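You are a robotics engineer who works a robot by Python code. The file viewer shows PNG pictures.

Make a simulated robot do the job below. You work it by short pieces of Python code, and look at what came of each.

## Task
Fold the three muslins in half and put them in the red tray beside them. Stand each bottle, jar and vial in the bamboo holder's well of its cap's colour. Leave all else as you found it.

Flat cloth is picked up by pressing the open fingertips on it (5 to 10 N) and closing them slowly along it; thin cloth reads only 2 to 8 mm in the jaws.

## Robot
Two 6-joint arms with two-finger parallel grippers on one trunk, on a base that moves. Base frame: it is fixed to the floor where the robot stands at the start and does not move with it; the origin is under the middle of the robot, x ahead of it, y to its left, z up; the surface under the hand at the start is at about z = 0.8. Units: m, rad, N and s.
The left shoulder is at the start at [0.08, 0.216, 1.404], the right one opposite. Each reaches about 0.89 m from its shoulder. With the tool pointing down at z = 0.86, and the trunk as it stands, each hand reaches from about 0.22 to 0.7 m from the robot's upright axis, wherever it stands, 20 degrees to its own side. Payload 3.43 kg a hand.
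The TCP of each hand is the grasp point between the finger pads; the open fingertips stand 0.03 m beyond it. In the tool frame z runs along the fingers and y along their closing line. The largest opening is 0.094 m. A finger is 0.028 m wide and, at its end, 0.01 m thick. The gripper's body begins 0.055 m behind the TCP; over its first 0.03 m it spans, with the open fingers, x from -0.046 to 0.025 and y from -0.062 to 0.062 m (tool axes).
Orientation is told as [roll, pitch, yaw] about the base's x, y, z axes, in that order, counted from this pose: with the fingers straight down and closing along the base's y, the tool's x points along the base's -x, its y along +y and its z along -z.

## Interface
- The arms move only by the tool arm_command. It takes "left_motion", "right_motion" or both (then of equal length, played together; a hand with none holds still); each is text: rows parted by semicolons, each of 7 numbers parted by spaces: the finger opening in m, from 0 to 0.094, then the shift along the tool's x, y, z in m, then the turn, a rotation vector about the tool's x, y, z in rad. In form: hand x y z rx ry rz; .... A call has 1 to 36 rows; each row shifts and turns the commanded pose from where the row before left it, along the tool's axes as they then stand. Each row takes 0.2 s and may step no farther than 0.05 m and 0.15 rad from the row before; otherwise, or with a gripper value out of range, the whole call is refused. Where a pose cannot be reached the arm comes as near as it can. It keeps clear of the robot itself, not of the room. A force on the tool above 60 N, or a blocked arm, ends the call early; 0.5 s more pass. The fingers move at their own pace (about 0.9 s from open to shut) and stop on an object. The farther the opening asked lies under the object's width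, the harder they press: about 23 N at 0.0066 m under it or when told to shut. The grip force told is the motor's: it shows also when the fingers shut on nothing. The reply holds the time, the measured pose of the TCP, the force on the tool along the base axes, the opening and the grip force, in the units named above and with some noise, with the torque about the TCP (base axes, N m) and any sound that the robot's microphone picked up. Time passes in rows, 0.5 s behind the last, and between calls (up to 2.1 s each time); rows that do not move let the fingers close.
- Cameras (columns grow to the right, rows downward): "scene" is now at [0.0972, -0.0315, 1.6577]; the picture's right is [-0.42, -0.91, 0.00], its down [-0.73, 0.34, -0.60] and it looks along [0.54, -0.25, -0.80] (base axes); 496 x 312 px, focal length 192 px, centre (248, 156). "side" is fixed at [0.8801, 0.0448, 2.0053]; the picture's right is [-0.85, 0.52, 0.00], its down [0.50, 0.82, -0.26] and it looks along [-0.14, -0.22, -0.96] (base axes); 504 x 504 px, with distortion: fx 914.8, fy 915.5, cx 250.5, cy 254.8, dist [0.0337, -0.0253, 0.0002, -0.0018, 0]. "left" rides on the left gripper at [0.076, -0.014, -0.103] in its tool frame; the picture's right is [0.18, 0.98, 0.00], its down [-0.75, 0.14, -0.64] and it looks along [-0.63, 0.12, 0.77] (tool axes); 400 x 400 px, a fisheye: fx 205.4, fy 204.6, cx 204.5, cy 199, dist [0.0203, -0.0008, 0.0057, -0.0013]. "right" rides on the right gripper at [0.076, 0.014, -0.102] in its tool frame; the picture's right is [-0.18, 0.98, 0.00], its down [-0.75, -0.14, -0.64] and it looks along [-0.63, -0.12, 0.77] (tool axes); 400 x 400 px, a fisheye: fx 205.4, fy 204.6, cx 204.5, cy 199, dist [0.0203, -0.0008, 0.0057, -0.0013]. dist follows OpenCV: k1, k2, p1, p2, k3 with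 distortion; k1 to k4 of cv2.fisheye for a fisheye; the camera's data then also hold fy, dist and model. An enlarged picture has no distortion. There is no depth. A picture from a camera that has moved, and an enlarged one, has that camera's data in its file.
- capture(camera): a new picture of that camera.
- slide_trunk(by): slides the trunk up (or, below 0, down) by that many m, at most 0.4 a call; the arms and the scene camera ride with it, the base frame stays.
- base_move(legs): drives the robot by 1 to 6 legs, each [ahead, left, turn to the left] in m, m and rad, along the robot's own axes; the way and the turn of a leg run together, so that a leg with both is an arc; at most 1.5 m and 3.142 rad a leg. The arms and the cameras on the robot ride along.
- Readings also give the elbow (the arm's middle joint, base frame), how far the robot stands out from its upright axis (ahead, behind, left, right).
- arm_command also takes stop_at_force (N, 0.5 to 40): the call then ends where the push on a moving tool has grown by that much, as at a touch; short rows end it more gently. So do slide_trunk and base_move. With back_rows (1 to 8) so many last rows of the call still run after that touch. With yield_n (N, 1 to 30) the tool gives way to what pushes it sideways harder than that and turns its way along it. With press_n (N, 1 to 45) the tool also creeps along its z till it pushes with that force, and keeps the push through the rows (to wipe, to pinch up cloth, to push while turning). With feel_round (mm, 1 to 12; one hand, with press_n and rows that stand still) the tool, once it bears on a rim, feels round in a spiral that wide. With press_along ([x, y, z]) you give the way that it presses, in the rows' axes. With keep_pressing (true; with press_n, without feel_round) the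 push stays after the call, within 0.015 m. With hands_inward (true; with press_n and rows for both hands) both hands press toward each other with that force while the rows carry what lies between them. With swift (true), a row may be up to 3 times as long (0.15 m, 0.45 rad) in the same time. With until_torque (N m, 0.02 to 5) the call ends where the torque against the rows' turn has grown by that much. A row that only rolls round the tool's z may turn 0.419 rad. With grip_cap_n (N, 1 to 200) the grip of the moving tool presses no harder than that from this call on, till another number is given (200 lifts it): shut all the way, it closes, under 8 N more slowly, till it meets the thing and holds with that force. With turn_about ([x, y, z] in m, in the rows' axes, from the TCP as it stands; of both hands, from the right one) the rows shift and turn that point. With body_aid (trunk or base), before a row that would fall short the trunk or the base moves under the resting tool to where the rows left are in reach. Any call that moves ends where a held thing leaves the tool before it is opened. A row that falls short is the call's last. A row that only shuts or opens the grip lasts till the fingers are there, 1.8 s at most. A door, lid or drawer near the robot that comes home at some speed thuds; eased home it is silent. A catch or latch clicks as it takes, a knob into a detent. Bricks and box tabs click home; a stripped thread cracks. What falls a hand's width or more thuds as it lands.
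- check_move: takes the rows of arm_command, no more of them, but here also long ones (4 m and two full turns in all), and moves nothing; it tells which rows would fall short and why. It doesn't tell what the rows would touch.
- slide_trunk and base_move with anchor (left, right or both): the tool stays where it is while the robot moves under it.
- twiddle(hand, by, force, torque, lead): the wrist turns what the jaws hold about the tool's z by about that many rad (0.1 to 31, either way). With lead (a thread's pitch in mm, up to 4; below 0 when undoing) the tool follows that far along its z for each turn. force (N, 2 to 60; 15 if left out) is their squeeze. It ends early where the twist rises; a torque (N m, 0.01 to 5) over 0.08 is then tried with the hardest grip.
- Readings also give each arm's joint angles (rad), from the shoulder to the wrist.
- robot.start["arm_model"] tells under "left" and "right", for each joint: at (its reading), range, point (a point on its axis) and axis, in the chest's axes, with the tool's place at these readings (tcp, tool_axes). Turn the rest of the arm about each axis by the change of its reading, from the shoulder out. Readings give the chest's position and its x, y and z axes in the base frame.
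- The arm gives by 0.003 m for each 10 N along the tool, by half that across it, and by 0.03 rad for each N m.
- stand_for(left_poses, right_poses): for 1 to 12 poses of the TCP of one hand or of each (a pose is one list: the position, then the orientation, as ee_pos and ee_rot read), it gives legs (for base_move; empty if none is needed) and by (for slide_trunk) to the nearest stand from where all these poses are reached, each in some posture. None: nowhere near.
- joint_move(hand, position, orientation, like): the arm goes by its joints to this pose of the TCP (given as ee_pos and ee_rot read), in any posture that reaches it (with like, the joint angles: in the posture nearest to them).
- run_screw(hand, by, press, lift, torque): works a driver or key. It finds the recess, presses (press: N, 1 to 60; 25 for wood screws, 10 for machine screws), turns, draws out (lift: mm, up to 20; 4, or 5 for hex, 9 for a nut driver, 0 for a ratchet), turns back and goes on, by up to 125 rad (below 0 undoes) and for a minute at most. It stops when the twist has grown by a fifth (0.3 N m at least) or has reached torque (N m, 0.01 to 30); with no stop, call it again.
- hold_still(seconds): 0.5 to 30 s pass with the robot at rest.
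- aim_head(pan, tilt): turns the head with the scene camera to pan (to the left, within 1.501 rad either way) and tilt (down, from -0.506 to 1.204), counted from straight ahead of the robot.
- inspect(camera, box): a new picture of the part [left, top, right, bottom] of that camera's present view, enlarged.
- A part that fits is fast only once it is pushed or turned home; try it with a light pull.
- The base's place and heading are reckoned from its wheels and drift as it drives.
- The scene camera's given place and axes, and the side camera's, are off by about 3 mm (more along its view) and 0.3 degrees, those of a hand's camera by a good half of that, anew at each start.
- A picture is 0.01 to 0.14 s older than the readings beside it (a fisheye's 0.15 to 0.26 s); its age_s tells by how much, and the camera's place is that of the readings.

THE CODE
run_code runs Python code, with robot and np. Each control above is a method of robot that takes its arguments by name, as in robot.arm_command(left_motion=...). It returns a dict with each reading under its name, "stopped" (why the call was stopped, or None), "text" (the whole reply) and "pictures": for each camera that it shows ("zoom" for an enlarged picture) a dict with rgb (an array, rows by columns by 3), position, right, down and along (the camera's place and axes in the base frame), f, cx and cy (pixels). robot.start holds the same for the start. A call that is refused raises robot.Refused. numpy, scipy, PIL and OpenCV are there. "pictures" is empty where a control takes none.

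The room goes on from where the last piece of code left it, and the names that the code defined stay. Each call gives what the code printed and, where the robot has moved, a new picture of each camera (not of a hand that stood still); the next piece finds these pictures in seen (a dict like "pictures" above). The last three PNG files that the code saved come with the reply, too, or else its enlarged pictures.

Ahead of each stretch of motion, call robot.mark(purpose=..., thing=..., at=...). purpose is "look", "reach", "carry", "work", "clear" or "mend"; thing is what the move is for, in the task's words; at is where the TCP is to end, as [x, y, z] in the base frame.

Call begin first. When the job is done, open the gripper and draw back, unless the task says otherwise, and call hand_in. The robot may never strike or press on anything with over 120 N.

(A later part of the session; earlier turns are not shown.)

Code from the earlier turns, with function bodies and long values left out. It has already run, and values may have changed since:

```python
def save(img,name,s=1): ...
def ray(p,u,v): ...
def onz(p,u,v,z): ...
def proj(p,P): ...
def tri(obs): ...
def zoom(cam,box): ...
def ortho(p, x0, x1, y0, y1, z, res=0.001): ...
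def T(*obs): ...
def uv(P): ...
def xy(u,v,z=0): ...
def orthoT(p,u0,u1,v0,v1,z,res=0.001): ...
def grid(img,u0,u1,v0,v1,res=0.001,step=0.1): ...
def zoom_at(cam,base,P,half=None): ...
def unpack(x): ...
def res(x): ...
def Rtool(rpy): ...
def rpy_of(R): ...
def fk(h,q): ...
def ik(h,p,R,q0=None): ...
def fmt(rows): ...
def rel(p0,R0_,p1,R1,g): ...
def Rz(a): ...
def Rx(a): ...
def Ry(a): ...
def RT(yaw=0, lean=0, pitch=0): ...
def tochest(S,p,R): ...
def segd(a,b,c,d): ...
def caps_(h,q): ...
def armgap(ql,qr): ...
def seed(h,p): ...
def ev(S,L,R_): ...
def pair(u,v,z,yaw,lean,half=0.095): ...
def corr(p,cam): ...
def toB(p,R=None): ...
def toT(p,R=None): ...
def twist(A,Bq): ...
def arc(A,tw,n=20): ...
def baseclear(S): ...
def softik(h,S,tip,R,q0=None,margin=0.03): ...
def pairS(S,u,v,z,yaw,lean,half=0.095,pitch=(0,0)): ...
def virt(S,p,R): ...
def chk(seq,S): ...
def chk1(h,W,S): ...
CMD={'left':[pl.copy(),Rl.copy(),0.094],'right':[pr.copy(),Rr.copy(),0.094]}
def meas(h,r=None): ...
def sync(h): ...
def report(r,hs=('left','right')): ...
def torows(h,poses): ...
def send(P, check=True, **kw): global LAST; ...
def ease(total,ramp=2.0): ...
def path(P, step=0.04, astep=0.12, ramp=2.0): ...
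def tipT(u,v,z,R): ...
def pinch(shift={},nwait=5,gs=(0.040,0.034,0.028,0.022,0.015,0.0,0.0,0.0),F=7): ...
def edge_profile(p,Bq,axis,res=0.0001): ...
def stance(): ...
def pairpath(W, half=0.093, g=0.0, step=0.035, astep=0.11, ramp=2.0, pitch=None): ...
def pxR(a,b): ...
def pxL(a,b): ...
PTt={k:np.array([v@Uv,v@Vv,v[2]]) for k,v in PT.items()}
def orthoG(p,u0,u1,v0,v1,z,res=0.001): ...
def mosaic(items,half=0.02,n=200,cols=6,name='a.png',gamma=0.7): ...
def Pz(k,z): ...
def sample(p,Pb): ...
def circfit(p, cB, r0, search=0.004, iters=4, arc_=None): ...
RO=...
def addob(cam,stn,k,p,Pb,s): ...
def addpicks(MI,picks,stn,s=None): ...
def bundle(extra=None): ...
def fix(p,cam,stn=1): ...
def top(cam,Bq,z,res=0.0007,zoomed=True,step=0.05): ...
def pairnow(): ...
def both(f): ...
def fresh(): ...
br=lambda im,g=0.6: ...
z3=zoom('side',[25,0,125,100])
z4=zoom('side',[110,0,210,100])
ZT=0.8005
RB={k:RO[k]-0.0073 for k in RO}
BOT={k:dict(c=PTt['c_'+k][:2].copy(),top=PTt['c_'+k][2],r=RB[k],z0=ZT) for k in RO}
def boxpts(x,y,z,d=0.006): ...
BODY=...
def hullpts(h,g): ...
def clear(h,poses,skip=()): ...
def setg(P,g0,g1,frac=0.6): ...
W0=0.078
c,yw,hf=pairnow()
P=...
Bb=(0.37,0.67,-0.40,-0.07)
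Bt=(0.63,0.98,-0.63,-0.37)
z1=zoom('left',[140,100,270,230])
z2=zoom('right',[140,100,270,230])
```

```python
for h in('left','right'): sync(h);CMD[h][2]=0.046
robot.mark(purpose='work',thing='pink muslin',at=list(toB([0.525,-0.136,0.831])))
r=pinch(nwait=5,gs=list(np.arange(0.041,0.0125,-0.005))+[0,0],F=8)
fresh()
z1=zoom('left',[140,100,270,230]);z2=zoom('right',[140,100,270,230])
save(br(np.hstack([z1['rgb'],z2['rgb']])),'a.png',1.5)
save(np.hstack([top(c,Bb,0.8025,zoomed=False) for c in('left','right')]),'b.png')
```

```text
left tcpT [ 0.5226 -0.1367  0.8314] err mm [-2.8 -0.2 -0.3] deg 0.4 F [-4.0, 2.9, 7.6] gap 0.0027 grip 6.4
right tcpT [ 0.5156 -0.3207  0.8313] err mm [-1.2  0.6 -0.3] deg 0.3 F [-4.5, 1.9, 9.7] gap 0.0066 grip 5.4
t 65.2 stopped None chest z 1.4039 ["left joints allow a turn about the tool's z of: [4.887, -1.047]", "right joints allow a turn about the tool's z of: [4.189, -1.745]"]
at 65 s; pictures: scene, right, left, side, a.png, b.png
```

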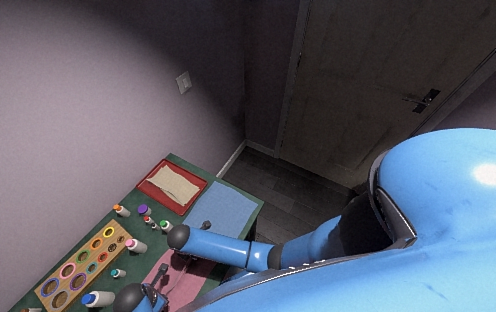

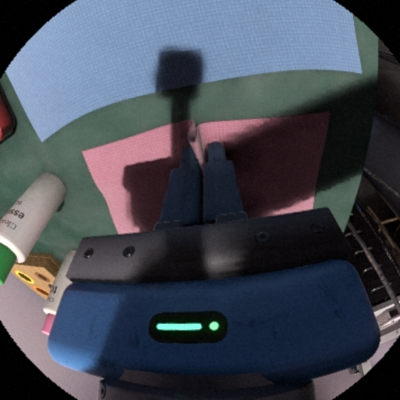

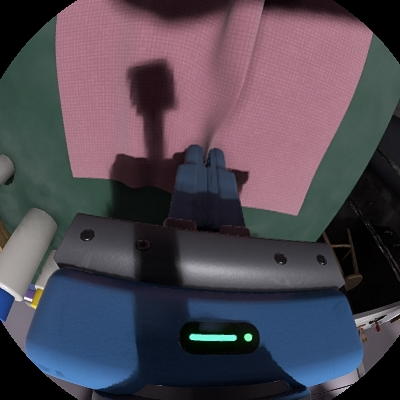

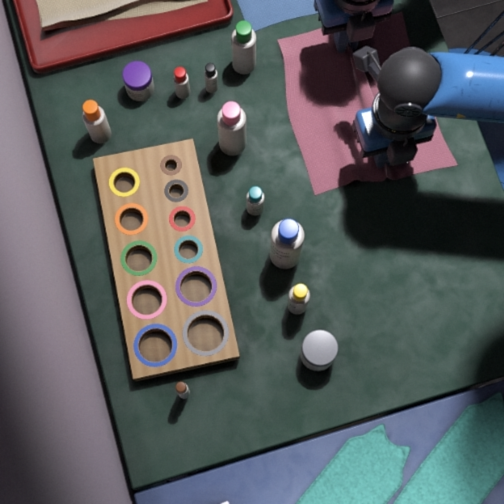

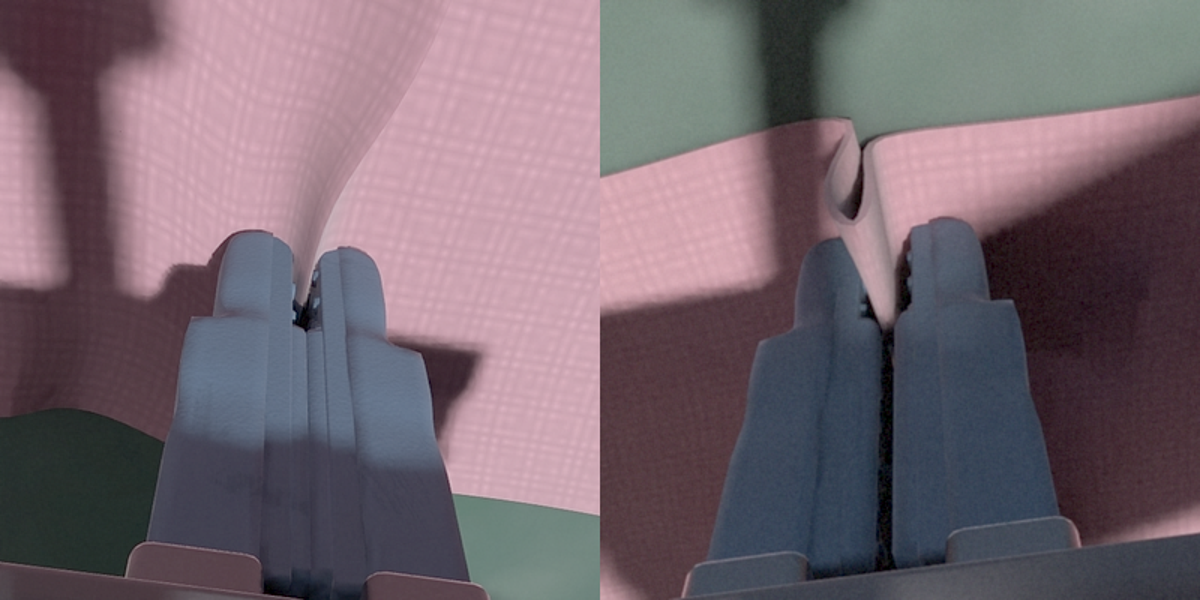

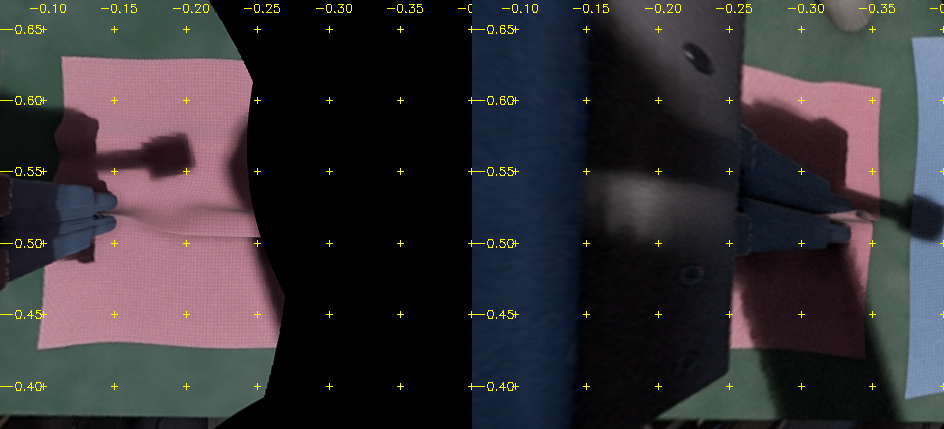

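```python
for h in('left','right'):
    CMD[h][0]=CMD[h][0].copy();CMD[h][0][2]=meas(h)[0][2]-0.0045
c,yw,hf=pairnow();print(c,yw,hf)
P0=both(lambda h,p,R:[(p+[0,0,dz],R,0.0) for dz in(0.002,0.004,0.006,0.010)])
P=pairpath([(c[0],c[1],c[2]+0.010,87.7,0,0,0),(c[0],c[1]-0.004,0.85,87.7,0,0,0,0.018),(0.52,-0.255,0.905,84,5,0,0,0.028),(0.518,-0.305,0.937,72,10,0,0)],half=hf)
P={h:P0[h]+P[h] for h in P}
print([clear(h,P[h]) for h in P])
robot.mark(purpose='work',thing='pink muslin',at=list(toB(P['left'][-1][0])))
r=send(P);fresh()
z1=zoom('right',[150,50,280,180]);z2=zoom('left',[130,0,310,180])
save(br(np.hstack([z1['rgb'],z2['rgb']])),'a.png',1.5)
```

```text
[ 0.52105836 -0.22899859  0.79685028] 87.29885026500024 0.09263419266277917
rows 9 max dev 0.0 gap 0.033
[(0.0851, 'blue', 0), (0.0594, 'green', 0)]
left tcpT [ 0.5414 -0.2149  0.9677] err mm [-0.3  0.4  1.2] deg 0.1 F [0.0, 2.5, -0.9] gap 0.0027 grip 6.2
right tcpT [ 0.483  -0.3916  0.9673] err mm [-1.4 -0.1  0.8] deg 0.2 F [-1.2, 0.7, 0.9] gap 0.0066 grip 5.5
t 68.3 stopped None chest z 1.4039 ["left joints allow a turn about the tool's z of: [4.887, -0.873]", "right joints allow a turn about the tool's z of: [4.014, -1.745]"]
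at 68 s; pictures: scene, right, left, side, a.png
```

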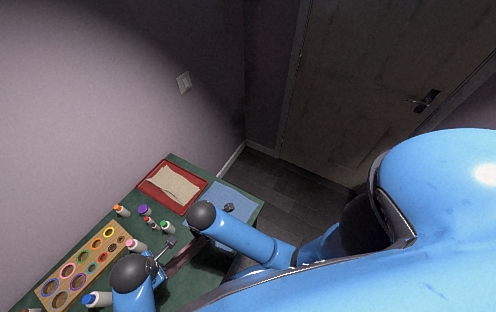

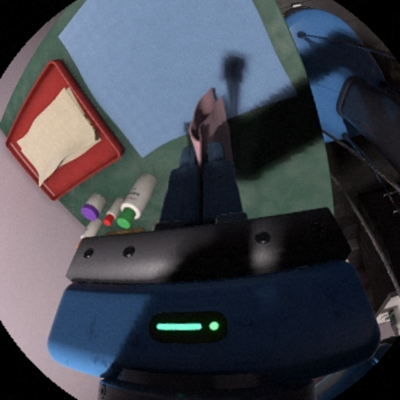

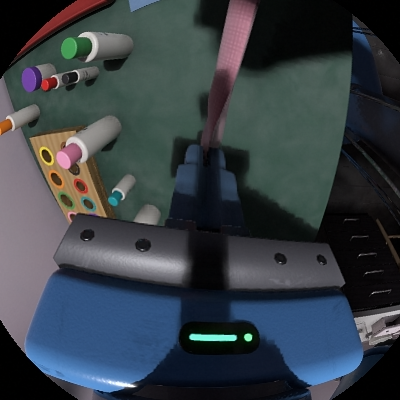

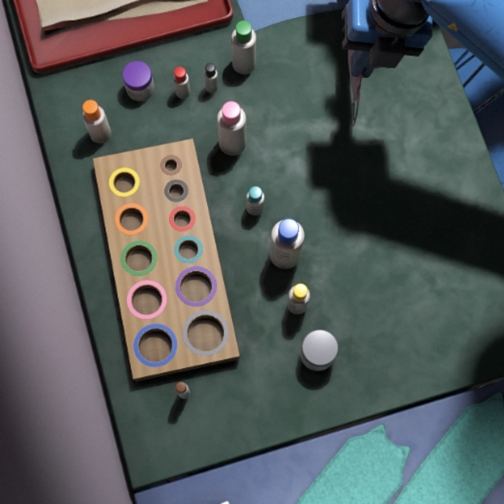

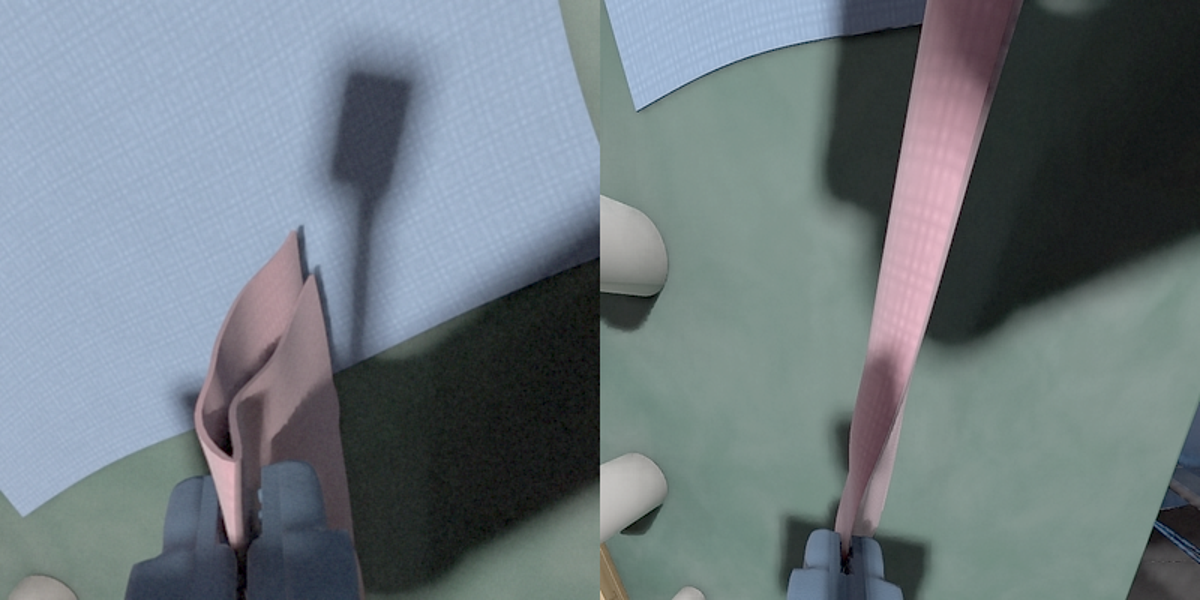

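```python
c,yw,hf=pairnow()
P=pairpath([(*c,72,10,0,0),(0.51,-0.42,0.945,50,20,0,0),(0.56,-0.53,0.95,25,20,1,0),(0.66,-0.56,0.95,10,20,3,0),(0.805,-0.574,0.945,0,20,6,0)],half=hf)
print([clear(h,P[h]) for h in P])
robot.mark(purpose='carry',thing='pink muslin',at=list(toB(P['left'][-1][0])))
r=send(P)
assert r['stopped'] is None and r['left_finger_gap']>0.001 and r['right_finger_gap']>0.002
P=pairpath([(0.805,-0.574,0.945,0,20,6,0),(0.805,-0.567,0.912,0,20,6,0,0.016),(0.805,-0.534,0.874,0,21,6,0,0.015),(0.805,-0.499,0.842,0,23,6,0,0.015),(0.805,-0.472,0.824,0,25,6,0,0.015)],half=hf)
print([clear(h,P[h]) for h in P])
robot.mark(purpose='work',thing='pink muslin',at=list(toB(P['left'][-1][0])))
r=send(P);fresh()
z1=zoom('right',[100,80,260,240]);z2=zoom('left',[90,0,290,200])
save(br(np.hstack([z1['rgb'],z2['rgb']])),'a.png',1.5)
```

```text
rows 18 max dev 0.7 gap 0.017
[(0.0378, 'wall', 17), (0.1635, 'green', 0)]
left tcpT [ 0.8936 -0.5639  0.9734] err mm [-0.6 -0.3  0.5] deg 0.2 F [-1.7, 1.7, 1.2] gap 0.0027 grip 6.4
right tcpT [ 0.7117 -0.5642  0.974 ] err mm [-0.7 -0.5  0.8] deg 0.2 F [-0.7, 1.9, 2.0] gap 0.0066 grip 5.9
t 72.7 stopped None chest z 1.4038 ["left joints allow a turn about the tool's z of: [3.665, -2.269]", "right joints allow a turn about the tool's z of: [3.142, -2.793]"]
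rows 13 max dev 3.5 gap 0.012
[(0.0367, 'wall', 10), (0.0085, 'green', 12)]
left tcpT [ 0.8936 -0.4596  0.852 ] err mm [-0.9 -0.2  1. ] deg 0.5 F [-0.7, 0.2, 0.5] gap 0.0027 grip 5.7
right tcpT [ 0.7116 -0.4596  0.852 ] err mm [-0.4 -0.2  0.8] deg 0.2 F [-0.8, -0.9, 1.6] gap 0.0066 grip 5.0
t 75.8 stopped None chest z 1.4039 ["left joints allow a turn about the tool's z of: [3.316, -2.618]", "right joints allow a turn about the tool's z of: [2.618, -3.316]"]
at 76 s; pictures: scene, right, left, side, a.png
```

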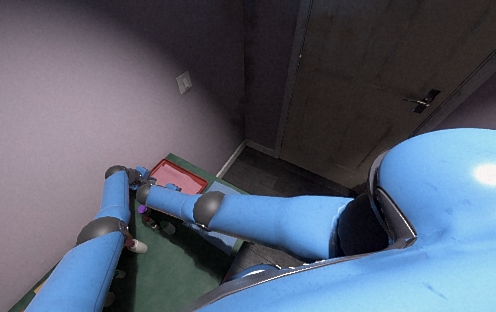

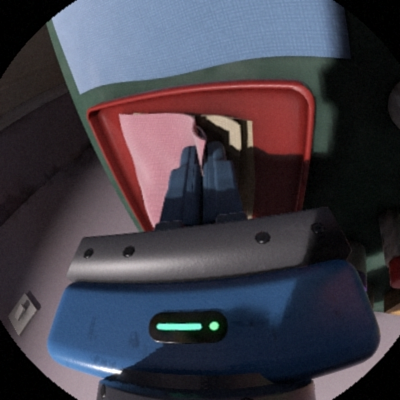

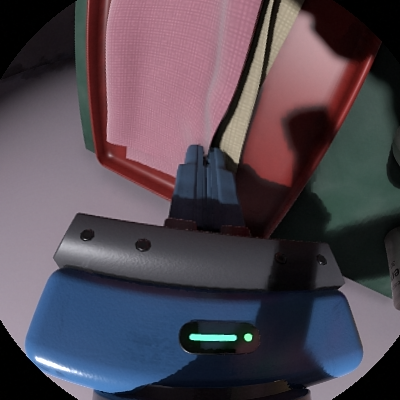

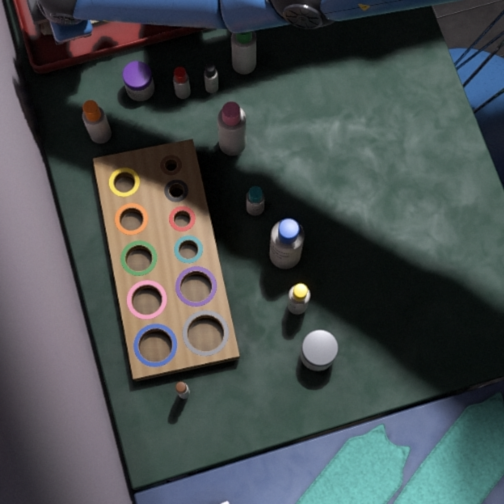

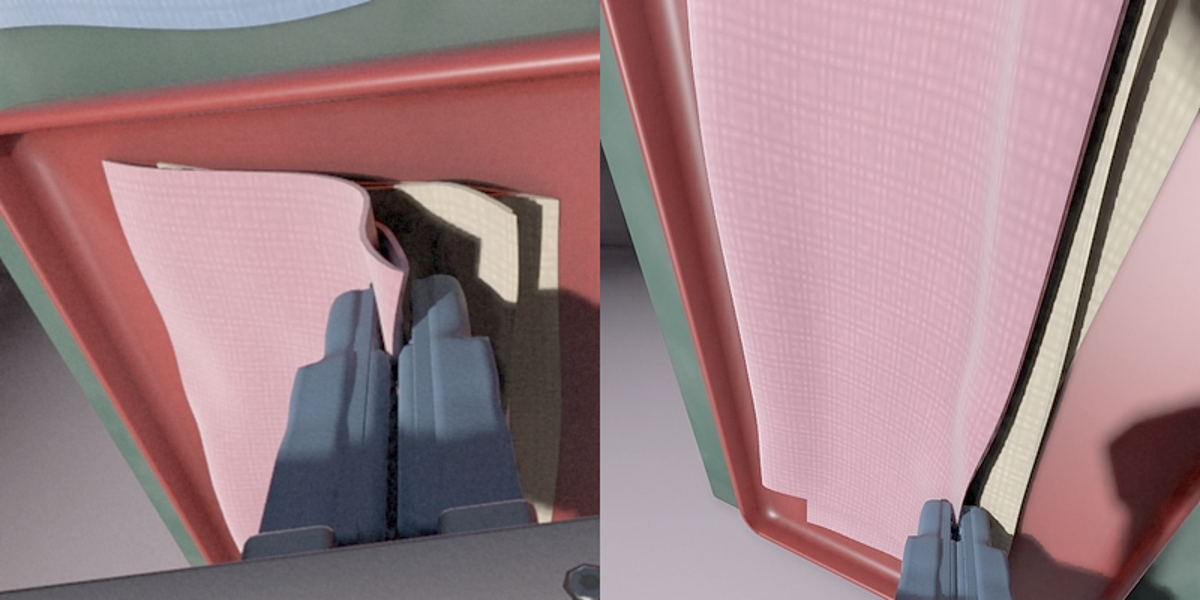

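```python
robot.mark(purpose='clear',thing='pink muslin',at=list(toB([0.89,-0.46,0.90])))
P0=both(lambda h,p,R:[(p+[0,0.0,0.002],R,0.016),(p+[0,0.0,0.004],R,0.03)])
P=pairpath([(0.805,-0.472,0.828,0,25,6,0),(0.805,-0.455,0.834,0,15,6,0,0.008),(0.805,-0.448,0.85,0,12,6,0,0.012),(0.795,-0.465,0.885,0,10,6,0,0.025)],half=hf,g=0.034,astep=0.08)
P={h:P0[h]+P[h] for h in P}
print([clear(h,P[h]) for h in P])
r=send(P);fresh()
z1=zoom('right',[130,80,310,260]);z2=zoom('left',[100,0,320,220])
save(br(np.hstack([z1['rgb'],z2['rgb']])),'a.png',1.5)
```

```text
rows 7 max dev 0.0 gap 0.015
[(0.0367, 'wall', 0), (0.0093, 'green', 0)]
left tcpT [ 0.8837 -0.4598  0.915 ] err mm [-0.8 -0.   0.6] deg 0.1 F [0.0, 2.0, 0.1] gap 0.0335 grip 0.1
right tcpT [ 0.7018 -0.4597  0.9159] err mm [-0.6  0.1  1.4] deg 0.2 F [-1.0, 0.8, 0.4] gap 0.0343 grip 0.0
t 78.6 stopped None chest z 1.4039 ["left joints allow a turn about the tool's z of: [3.491, -2.269]", "right joints allow a turn about the tool's z of: [2.967, -2.967]"]
at 79 s; pictures: scene, right, left, side, a.png
```

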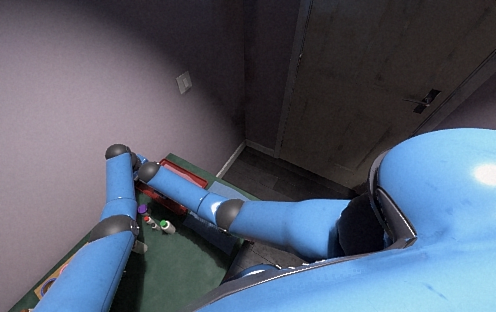

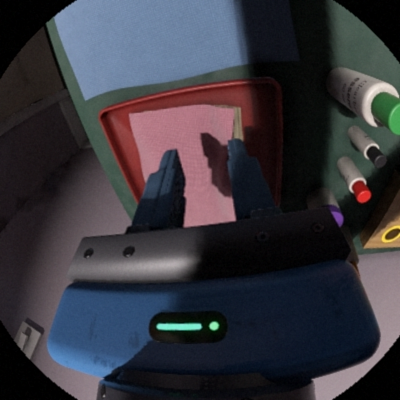

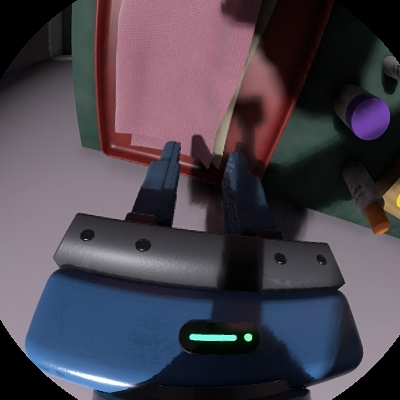

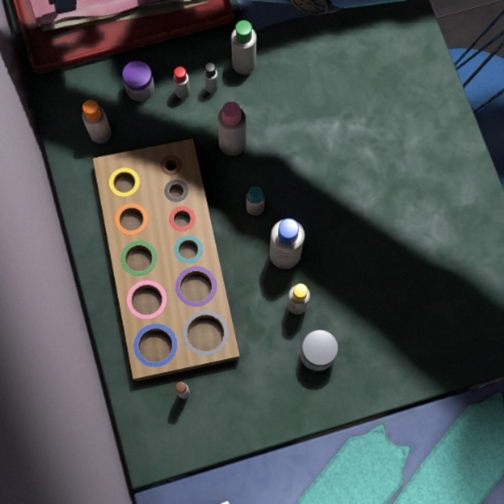

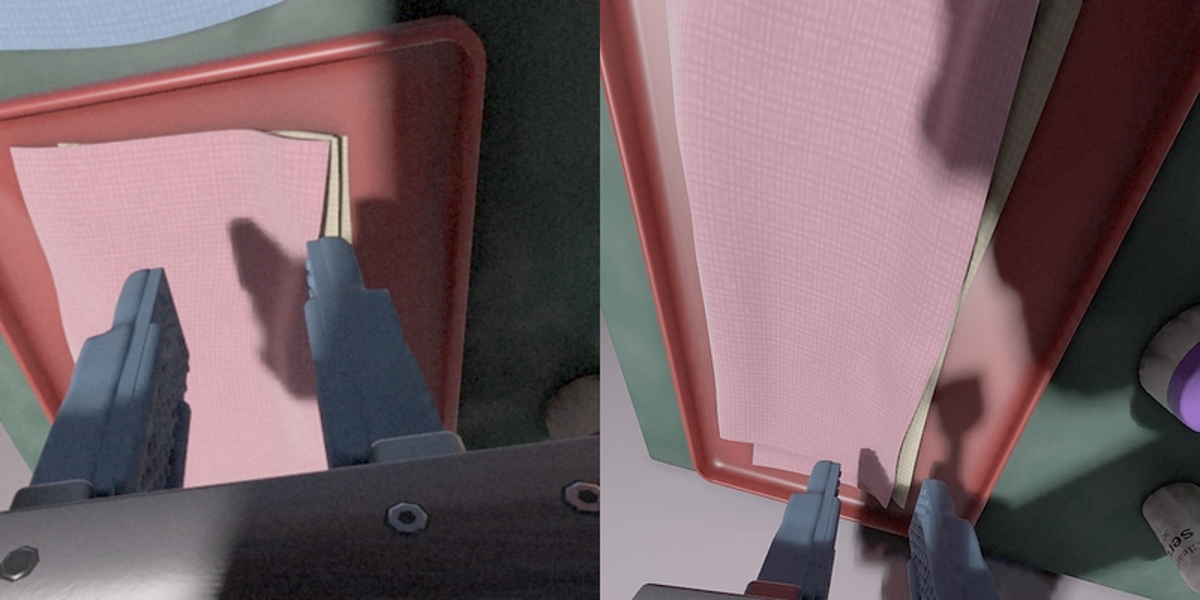

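```python
c,yw,_=pairnow()
P=pairpath([(*c,0,10,6,0),(0.63,-0.497,0.88,-1,3,1,0),(0.535,-0.5005,0.845,-1.3,0,0,0),(0.522,-0.5005,0.806,-1.3,0,0,0,0.022)],half=hf,step=0.042)
setg(P,0.034,W0)
print([clear(h,P[h]) for h in P])
robot.mark(purpose='reach',thing='blue muslin',at=list(toB(P['left'][-1][0])))
r=send(P);fresh()
Bb=(0.37,0.67,-0.66,-0.34)
save(np.hstack([top(c,Bb,0.8025,zoomed=False) for c in('left','right')]),'a.png')
save(br(np.hstack([top('scene',Bt,0.812,0.0005),top('side',Bt,0.812,0.0005)])),'b.png')
```

```text
rows 10 max dev 0.0 gap 0.020
[(0.0613, 'wall', 0), (0.0696, 'green', 0)]
left tcpT [ 0.6131 -0.5019  0.8364] err mm [-1.5  0.7  0.4] deg 0.2 F [-0.4, 1.6, 1.7] gap 0.0776 grip 0.1
right tcpT [ 0.4285 -0.4987  0.8359] err mm [-0.9 -0.3 -0.1] deg 0.3 F [0.0, 1.7, 1.8] gap 0.0784 grip 0.1
t 81.1 stopped None chest z 1.4039 ["left joints allow a turn about the tool's z of: [4.014, -1.92]", "right joints allow a turn about the tool's z of: [3.142, -2.793]"]
at 81 s; pictures: scene, right, left, side, a.png, b.png
```

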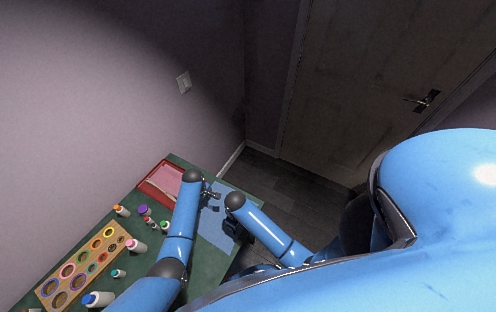

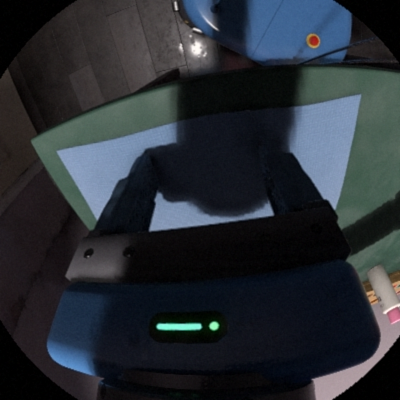

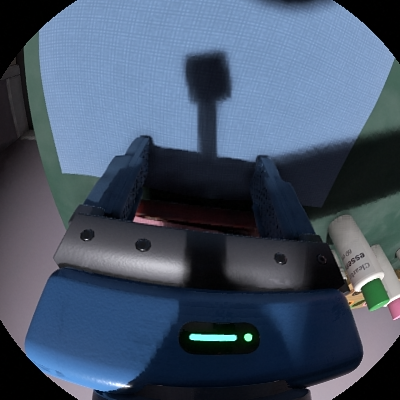

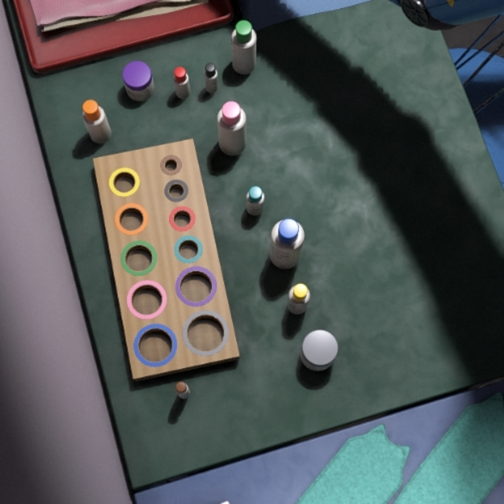

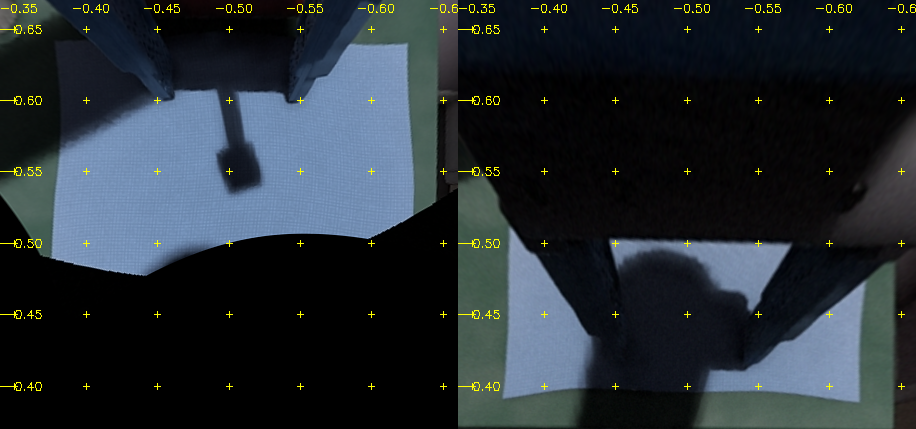

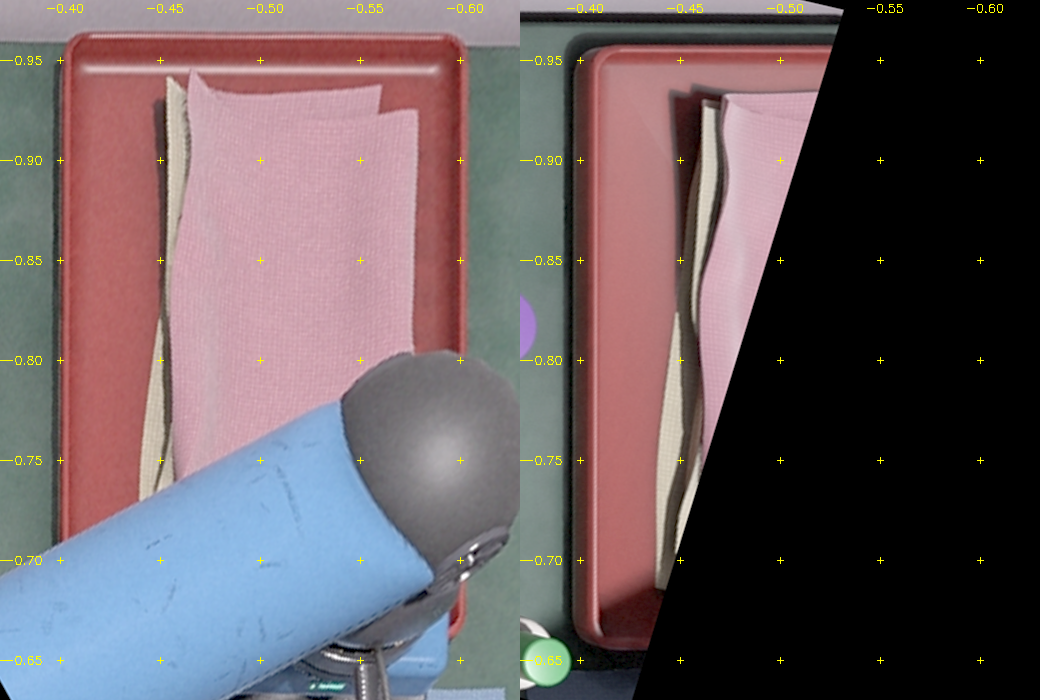

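```python
robot.mark(purpose='work',thing='blue muslin',at=list(toB([0.614,-0.504,0.831])))
r=pinch({'left':(0.001,-0.002,-0.002),'right':(0.0,0.001,-0.002)},nwait=7,gs=list(np.arange(W0-0.005,0.0125,-0.005))+[0,0],F=8)
fresh()
z1=zoom('left',[140,100,270,230]);z2=zoom('right',[140,100,270,230])
save(br(np.hstack([z1['rgb'],z2['rgb']]),0.5),'a.png',1.5)
save(np.hstack([top(c,Bb,0.8025,zoomed=False) for c in('left','right')]),'b.png')
```

```text
left tcpT [ 0.6157 -0.5052  0.8317] err mm [ 0.1 -0.6 -2.3] deg 0.3 F [0.5, 2.5, 2.1] gap 0.0261 grip 0.0
right tcpT [ 0.4296 -0.497   0.8318] err mm [ 0.2  0.4 -2.2] deg 0.1 F [0.1, 2.4, 1.6] gap 0.0261 grip 0.1
t 87.2 stopped stopped in row 17 (left hand): the held thing left the tool; the commanded pose is now the measured one chest z 1.4037 ["left joints allow a turn about the tool's z of: [4.014, -1.92]", "right joints allow a turn about the tool's z of: [3.142, -2.793]", 'stopped in row 17 (left hand): the held thing left the tool; the commanded pose is now the measured one']
at 87 s; pictures: scene, right, left, side, a.png, b.png
```

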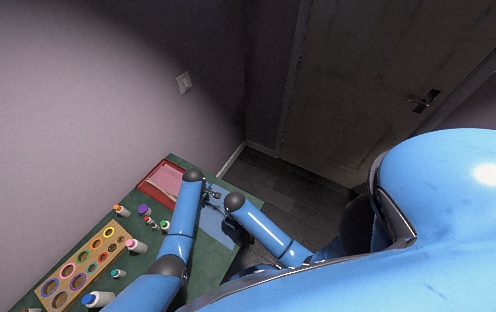

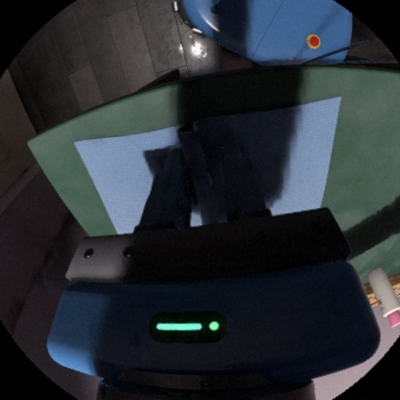

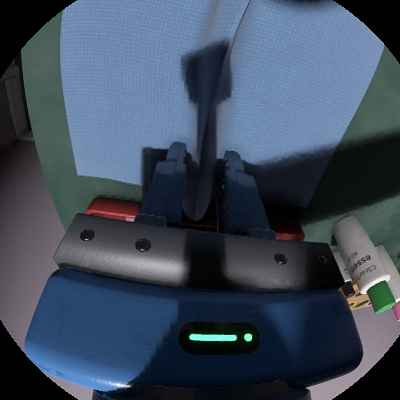

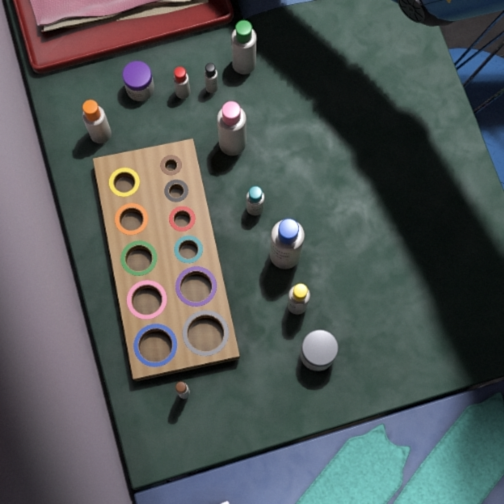

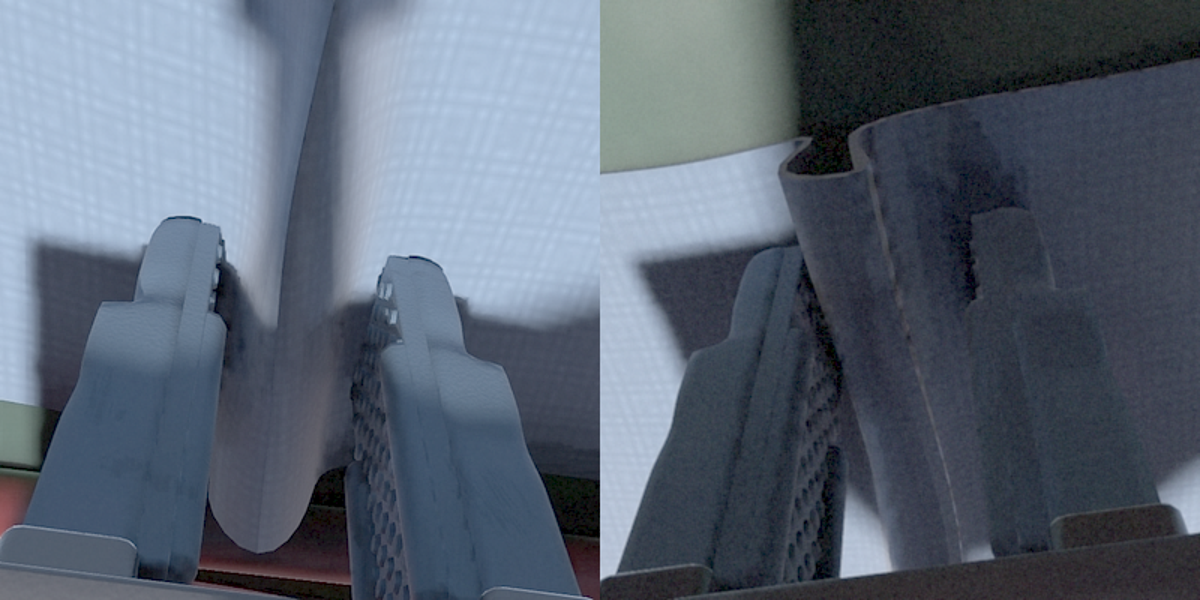

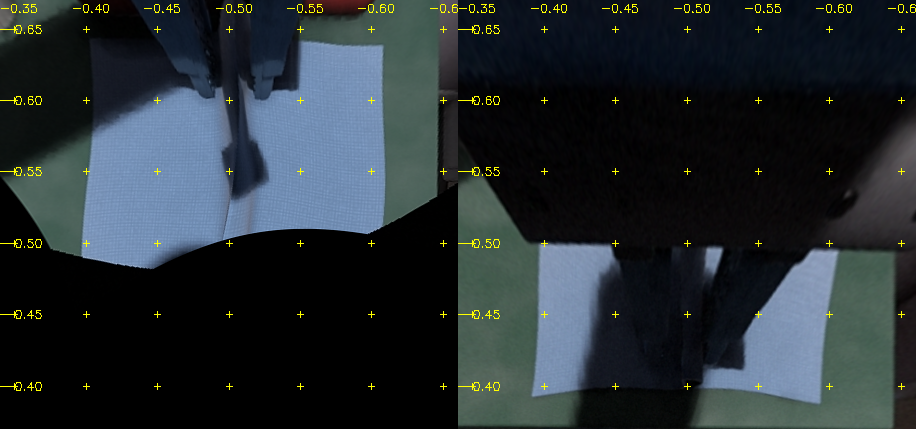

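```python
for h in('left','right'): sync(h);CMD[h][2]=0.026
robot.mark(purpose='work',thing='blue muslin',at=list(toB([0.63,-0.52,0.96])))
r=send(both(lambda h,p,R:[(p,R,0.018),(p,R,0.0),(p,R,0.0)]),check=False)
assert r['left_finger_gap']>0.001 and r['right_finger_gap']>0.001
c,yw,hf=pairnow();print(c,yw,hf)
P0=both(lambda h,p,R:[(p+[0,0,dz],R,0.0) for dz in(0.003,0.008)])
P=pairpath([(c[0],c[1],c[2]+0.008,yw,0,0,0),(c[0]+0.002,c[1],0.85,yw,0,0,0,0.018),(0.53,-0.507,0.905,0,5,0,0,0.028),(0.56,-0.53,0.945,0,14,1,2)],half=hf)
P={h:P0[h]+P[h] for h in P}
print([clear(h,P[h]) for h in P])
r=send(P);fresh()
z1=zoom('right',[150,50,280,180]);z2=zoom('left',[130,0,310,180])
save(br(np.hstack([z1['rgb'],z2['rgb']]),0.5),'a.png',1.5)
```

```text
left tcpT [ 0.6151 -0.5045  0.8316] err mm [-0.6  0.7 -0.1] deg 0.2 F [0.7, 2.2, 1.5] gap 0.0027 grip 17.0
right tcpT [ 0.4295 -0.4966  0.8319] err mm [-0.1  0.4  0.1] deg 0.1 F [-0.4, 1.3, 2.2] gap 0.0113 grip 22.7
t 88.8 stopped None chest z 1.4038 ["left joints allow a turn about the tool's z of: [4.014, -1.92]", "right joints allow a turn about the tool's z of: [3.142, -2.793]"]
[ 0.52268394 -0.50101572  0.80175022] -2.465361009744892 0.09313894836460912
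rows 8 max dev 2.8 gap 0.034
[(0.0865, 'green', 0), (0.189, 'green', 0)]
left tcpT [ 0.653  -0.5228  0.9734] err mm [ 0.3 -0.  -0.7] deg 0.2 F [-2.9, 0.5, 0.8] gap 0.0027 grip 16.4
right tcpT [ 0.4649 -0.5222  0.9731] err mm [ 0.5  0.1 -0.8] deg 0.2 F [-1.0, 0.4, -1.2] gap 0.0113 grip 22.7
t 91.3 stopped None chest z 1.4038 ["left joints allow a turn about the tool's z of: [4.014, -1.92]", "right joints allow a turn about the tool's z of: [3.142, -2.618]"]
at 91 s; pictures: scene, right, left, side, a.png
```

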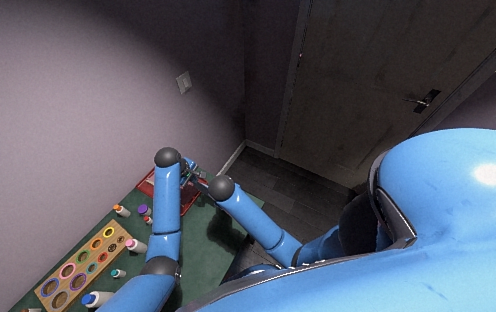

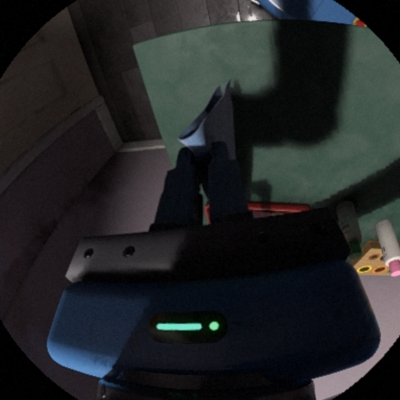

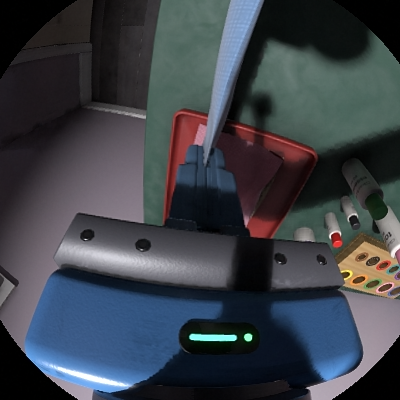

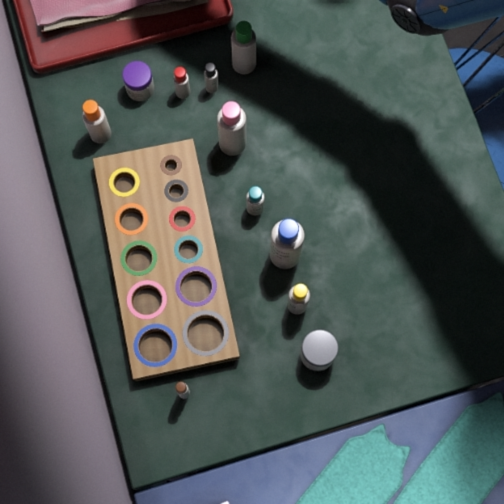

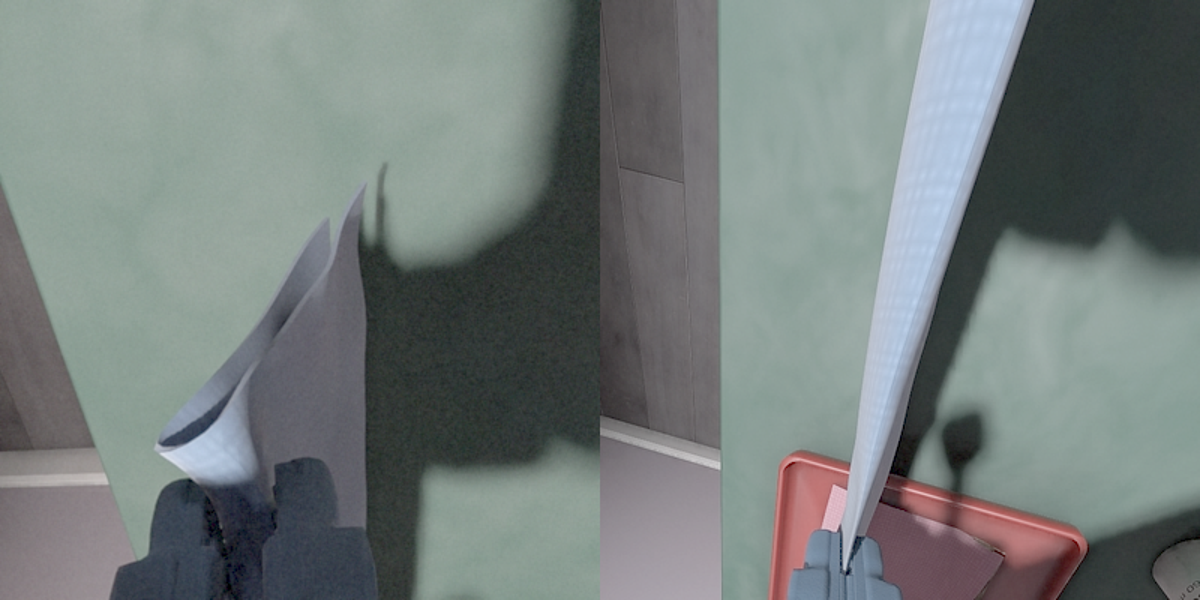

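```python
P=pairpath([(0.56,-0.53,0.945,0,14,1,2),(0.67,-0.558,0.953,0,20,3,1),(0.805,-0.57,0.948,0,20,6,0)],half=hf)
print([clear(h,P[h]) for h in P])
robot.mark(purpose='carry',thing='blue muslin',at=list(toB(P['left'][-1][0])))
r=send(P)
assert r['stopped'] is None and r['left_finger_gap']>0.001 and r['right_finger_gap']>0.001
P=pairpath([(0.805,-0.57,0.948,0,20,6,0),(0.805,-0.563,0.916,0,20,6,0,0.016),(0.805,-0.530,0.879,0,21,6,0,0.015),(0.805,-0.495,0.848,0,22,6,0,0.015),(0.805,-0.468,0.831,0,23,6,0,0.015)],half=hf)
print([clear(h,P[h]) for h in P])
robot.mark(purpose='work',thing='blue muslin',at=list(toB(P['left'][-1][0])))
r=send(P);fresh()
z1=zoom('right',[100,80,260,240]);z2=zoom('left',[90,0,290,200])
save(br(np.hstack([z1['rgb'],z2['rgb']])),'a.png',1.5)
```

```text
rows 9 max dev 2.7 gap 0.019
[(0.0362, 'wall', 8), (0.1637, 'green', 4)]
left tcpT [ 0.8947 -0.5593  0.9754] err mm [-0.3  0.5 -0.6] deg 0.2 F [-1.5, 3.2, 0.9] gap 0.0027 grip 16.7
right tcpT [ 0.7116 -0.5591  0.976 ] err mm [-0.3  0.6 -0.2] deg 0.2 F [-1.4, -0.4, 0.3] gap 0.0117 grip 23.0
t 93.9 stopped None chest z 1.4039 ["left joints allow a turn about the tool's z of: [3.665, -2.269]", "right joints allow a turn about the tool's z of: [3.142, -2.793]"]
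rows 13 max dev 2.4 gap 0.015
[(0.0362, 'wall', 8), (0.0115, 'green', 12)]
left tcpT [ 0.8954 -0.4556  0.8576] err mm [ 0.4  0.8 -0.9] deg 0.2 F [-1.4, 1.1, 0.4] gap 0.0027 grip 16.8
right tcpT [ 0.7119 -0.4559  0.858 ] err mm [ 0.   0.4 -0.6] deg 0.4 F [-1.5, 0.8, 0.7] gap 0.0117 grip 22.7
t 97.0 stopped None chest z 1.4039 ["left joints allow a turn about the tool's z of: [3.316, -2.443]", "right joints allow a turn about the tool's z of: [2.793, -3.142]"]
at 97 s; pictures: scene, right, left, side, a.png
```

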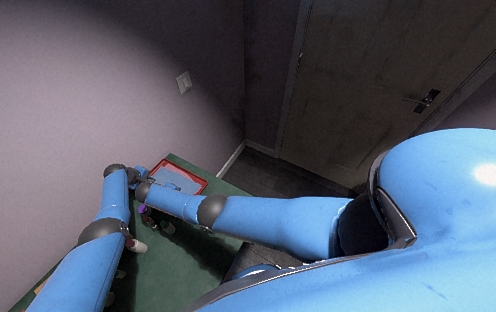

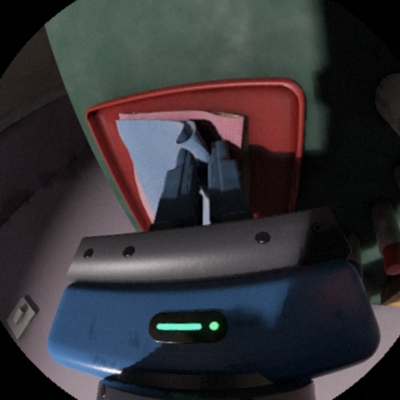

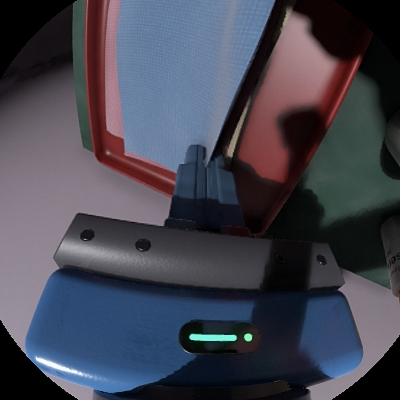

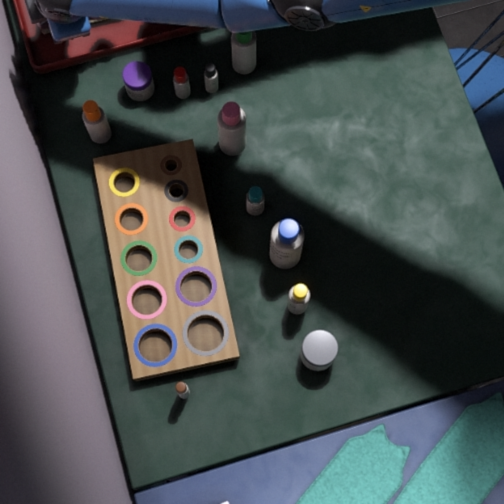

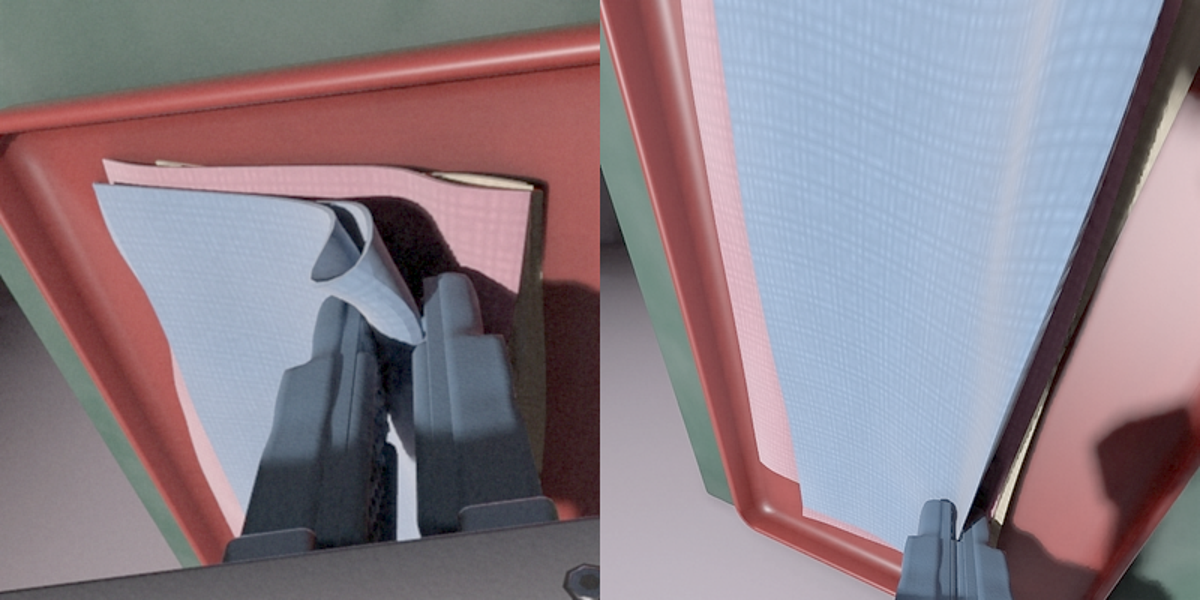

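```python
robot.mark(purpose='clear',thing='blue muslin',at=list(toB([0.88,-0.44,0.92])))
P0=both(lambda h,p,R:[(p+[0,0.0,0.001],R,0.02),(p+[0,0.0,0.003],R,0.036)])
P=pairpath([(0.805,-0.468,0.834,0,23,6,0),(0.803,-0.450,0.834,0,12,6,0,0.008),(0.803,-0.434,0.842,0,5,6,0,0.008),(0.80,-0.434,0.865,0,5,6,0,0.015),(0.79,-0.45,0.90,0,6,6,0,0.025)],half=hf,g=0.036,astep=0.08)
P={h:P0[h]+P[h] for h in P}
print([clear(h,P[h]) for h in P])
r=send(P);fresh()
z1=zoom('right',[110,70,290,250]);z2=zoom('left',[70,0,290,220])
save(br(np.hstack([z1['rgb'],z2['rgb']])),'a.png',1.5)
```

```text
rows 10 max dev 0.0 gap 0.015
[(0.0362, 'wall', 0), (0.012, 'green', 0)]
left tcpT [ 0.8801 -0.4468  0.9284] err mm [ 0.1  0.  -1.3] deg 0.4 F [0.4, 2.1, -0.8] gap 0.0355 grip 0.1
right tcpT [ 0.6966 -0.4458  0.9287] err mm [-0.3  1.1 -1.1] deg 0.2 F [-0.8, -0.2, -0.3] gap 0.0355 grip 0.2
t 100.3 stopped None chest z 1.4038 ["left joints allow a turn about the tool's z of: [3.491, -2.269]", "right joints allow a turn about the tool's z of: [2.967, -2.967]"]
at 100 s; pictures: scene, right, left, side, a.png
```

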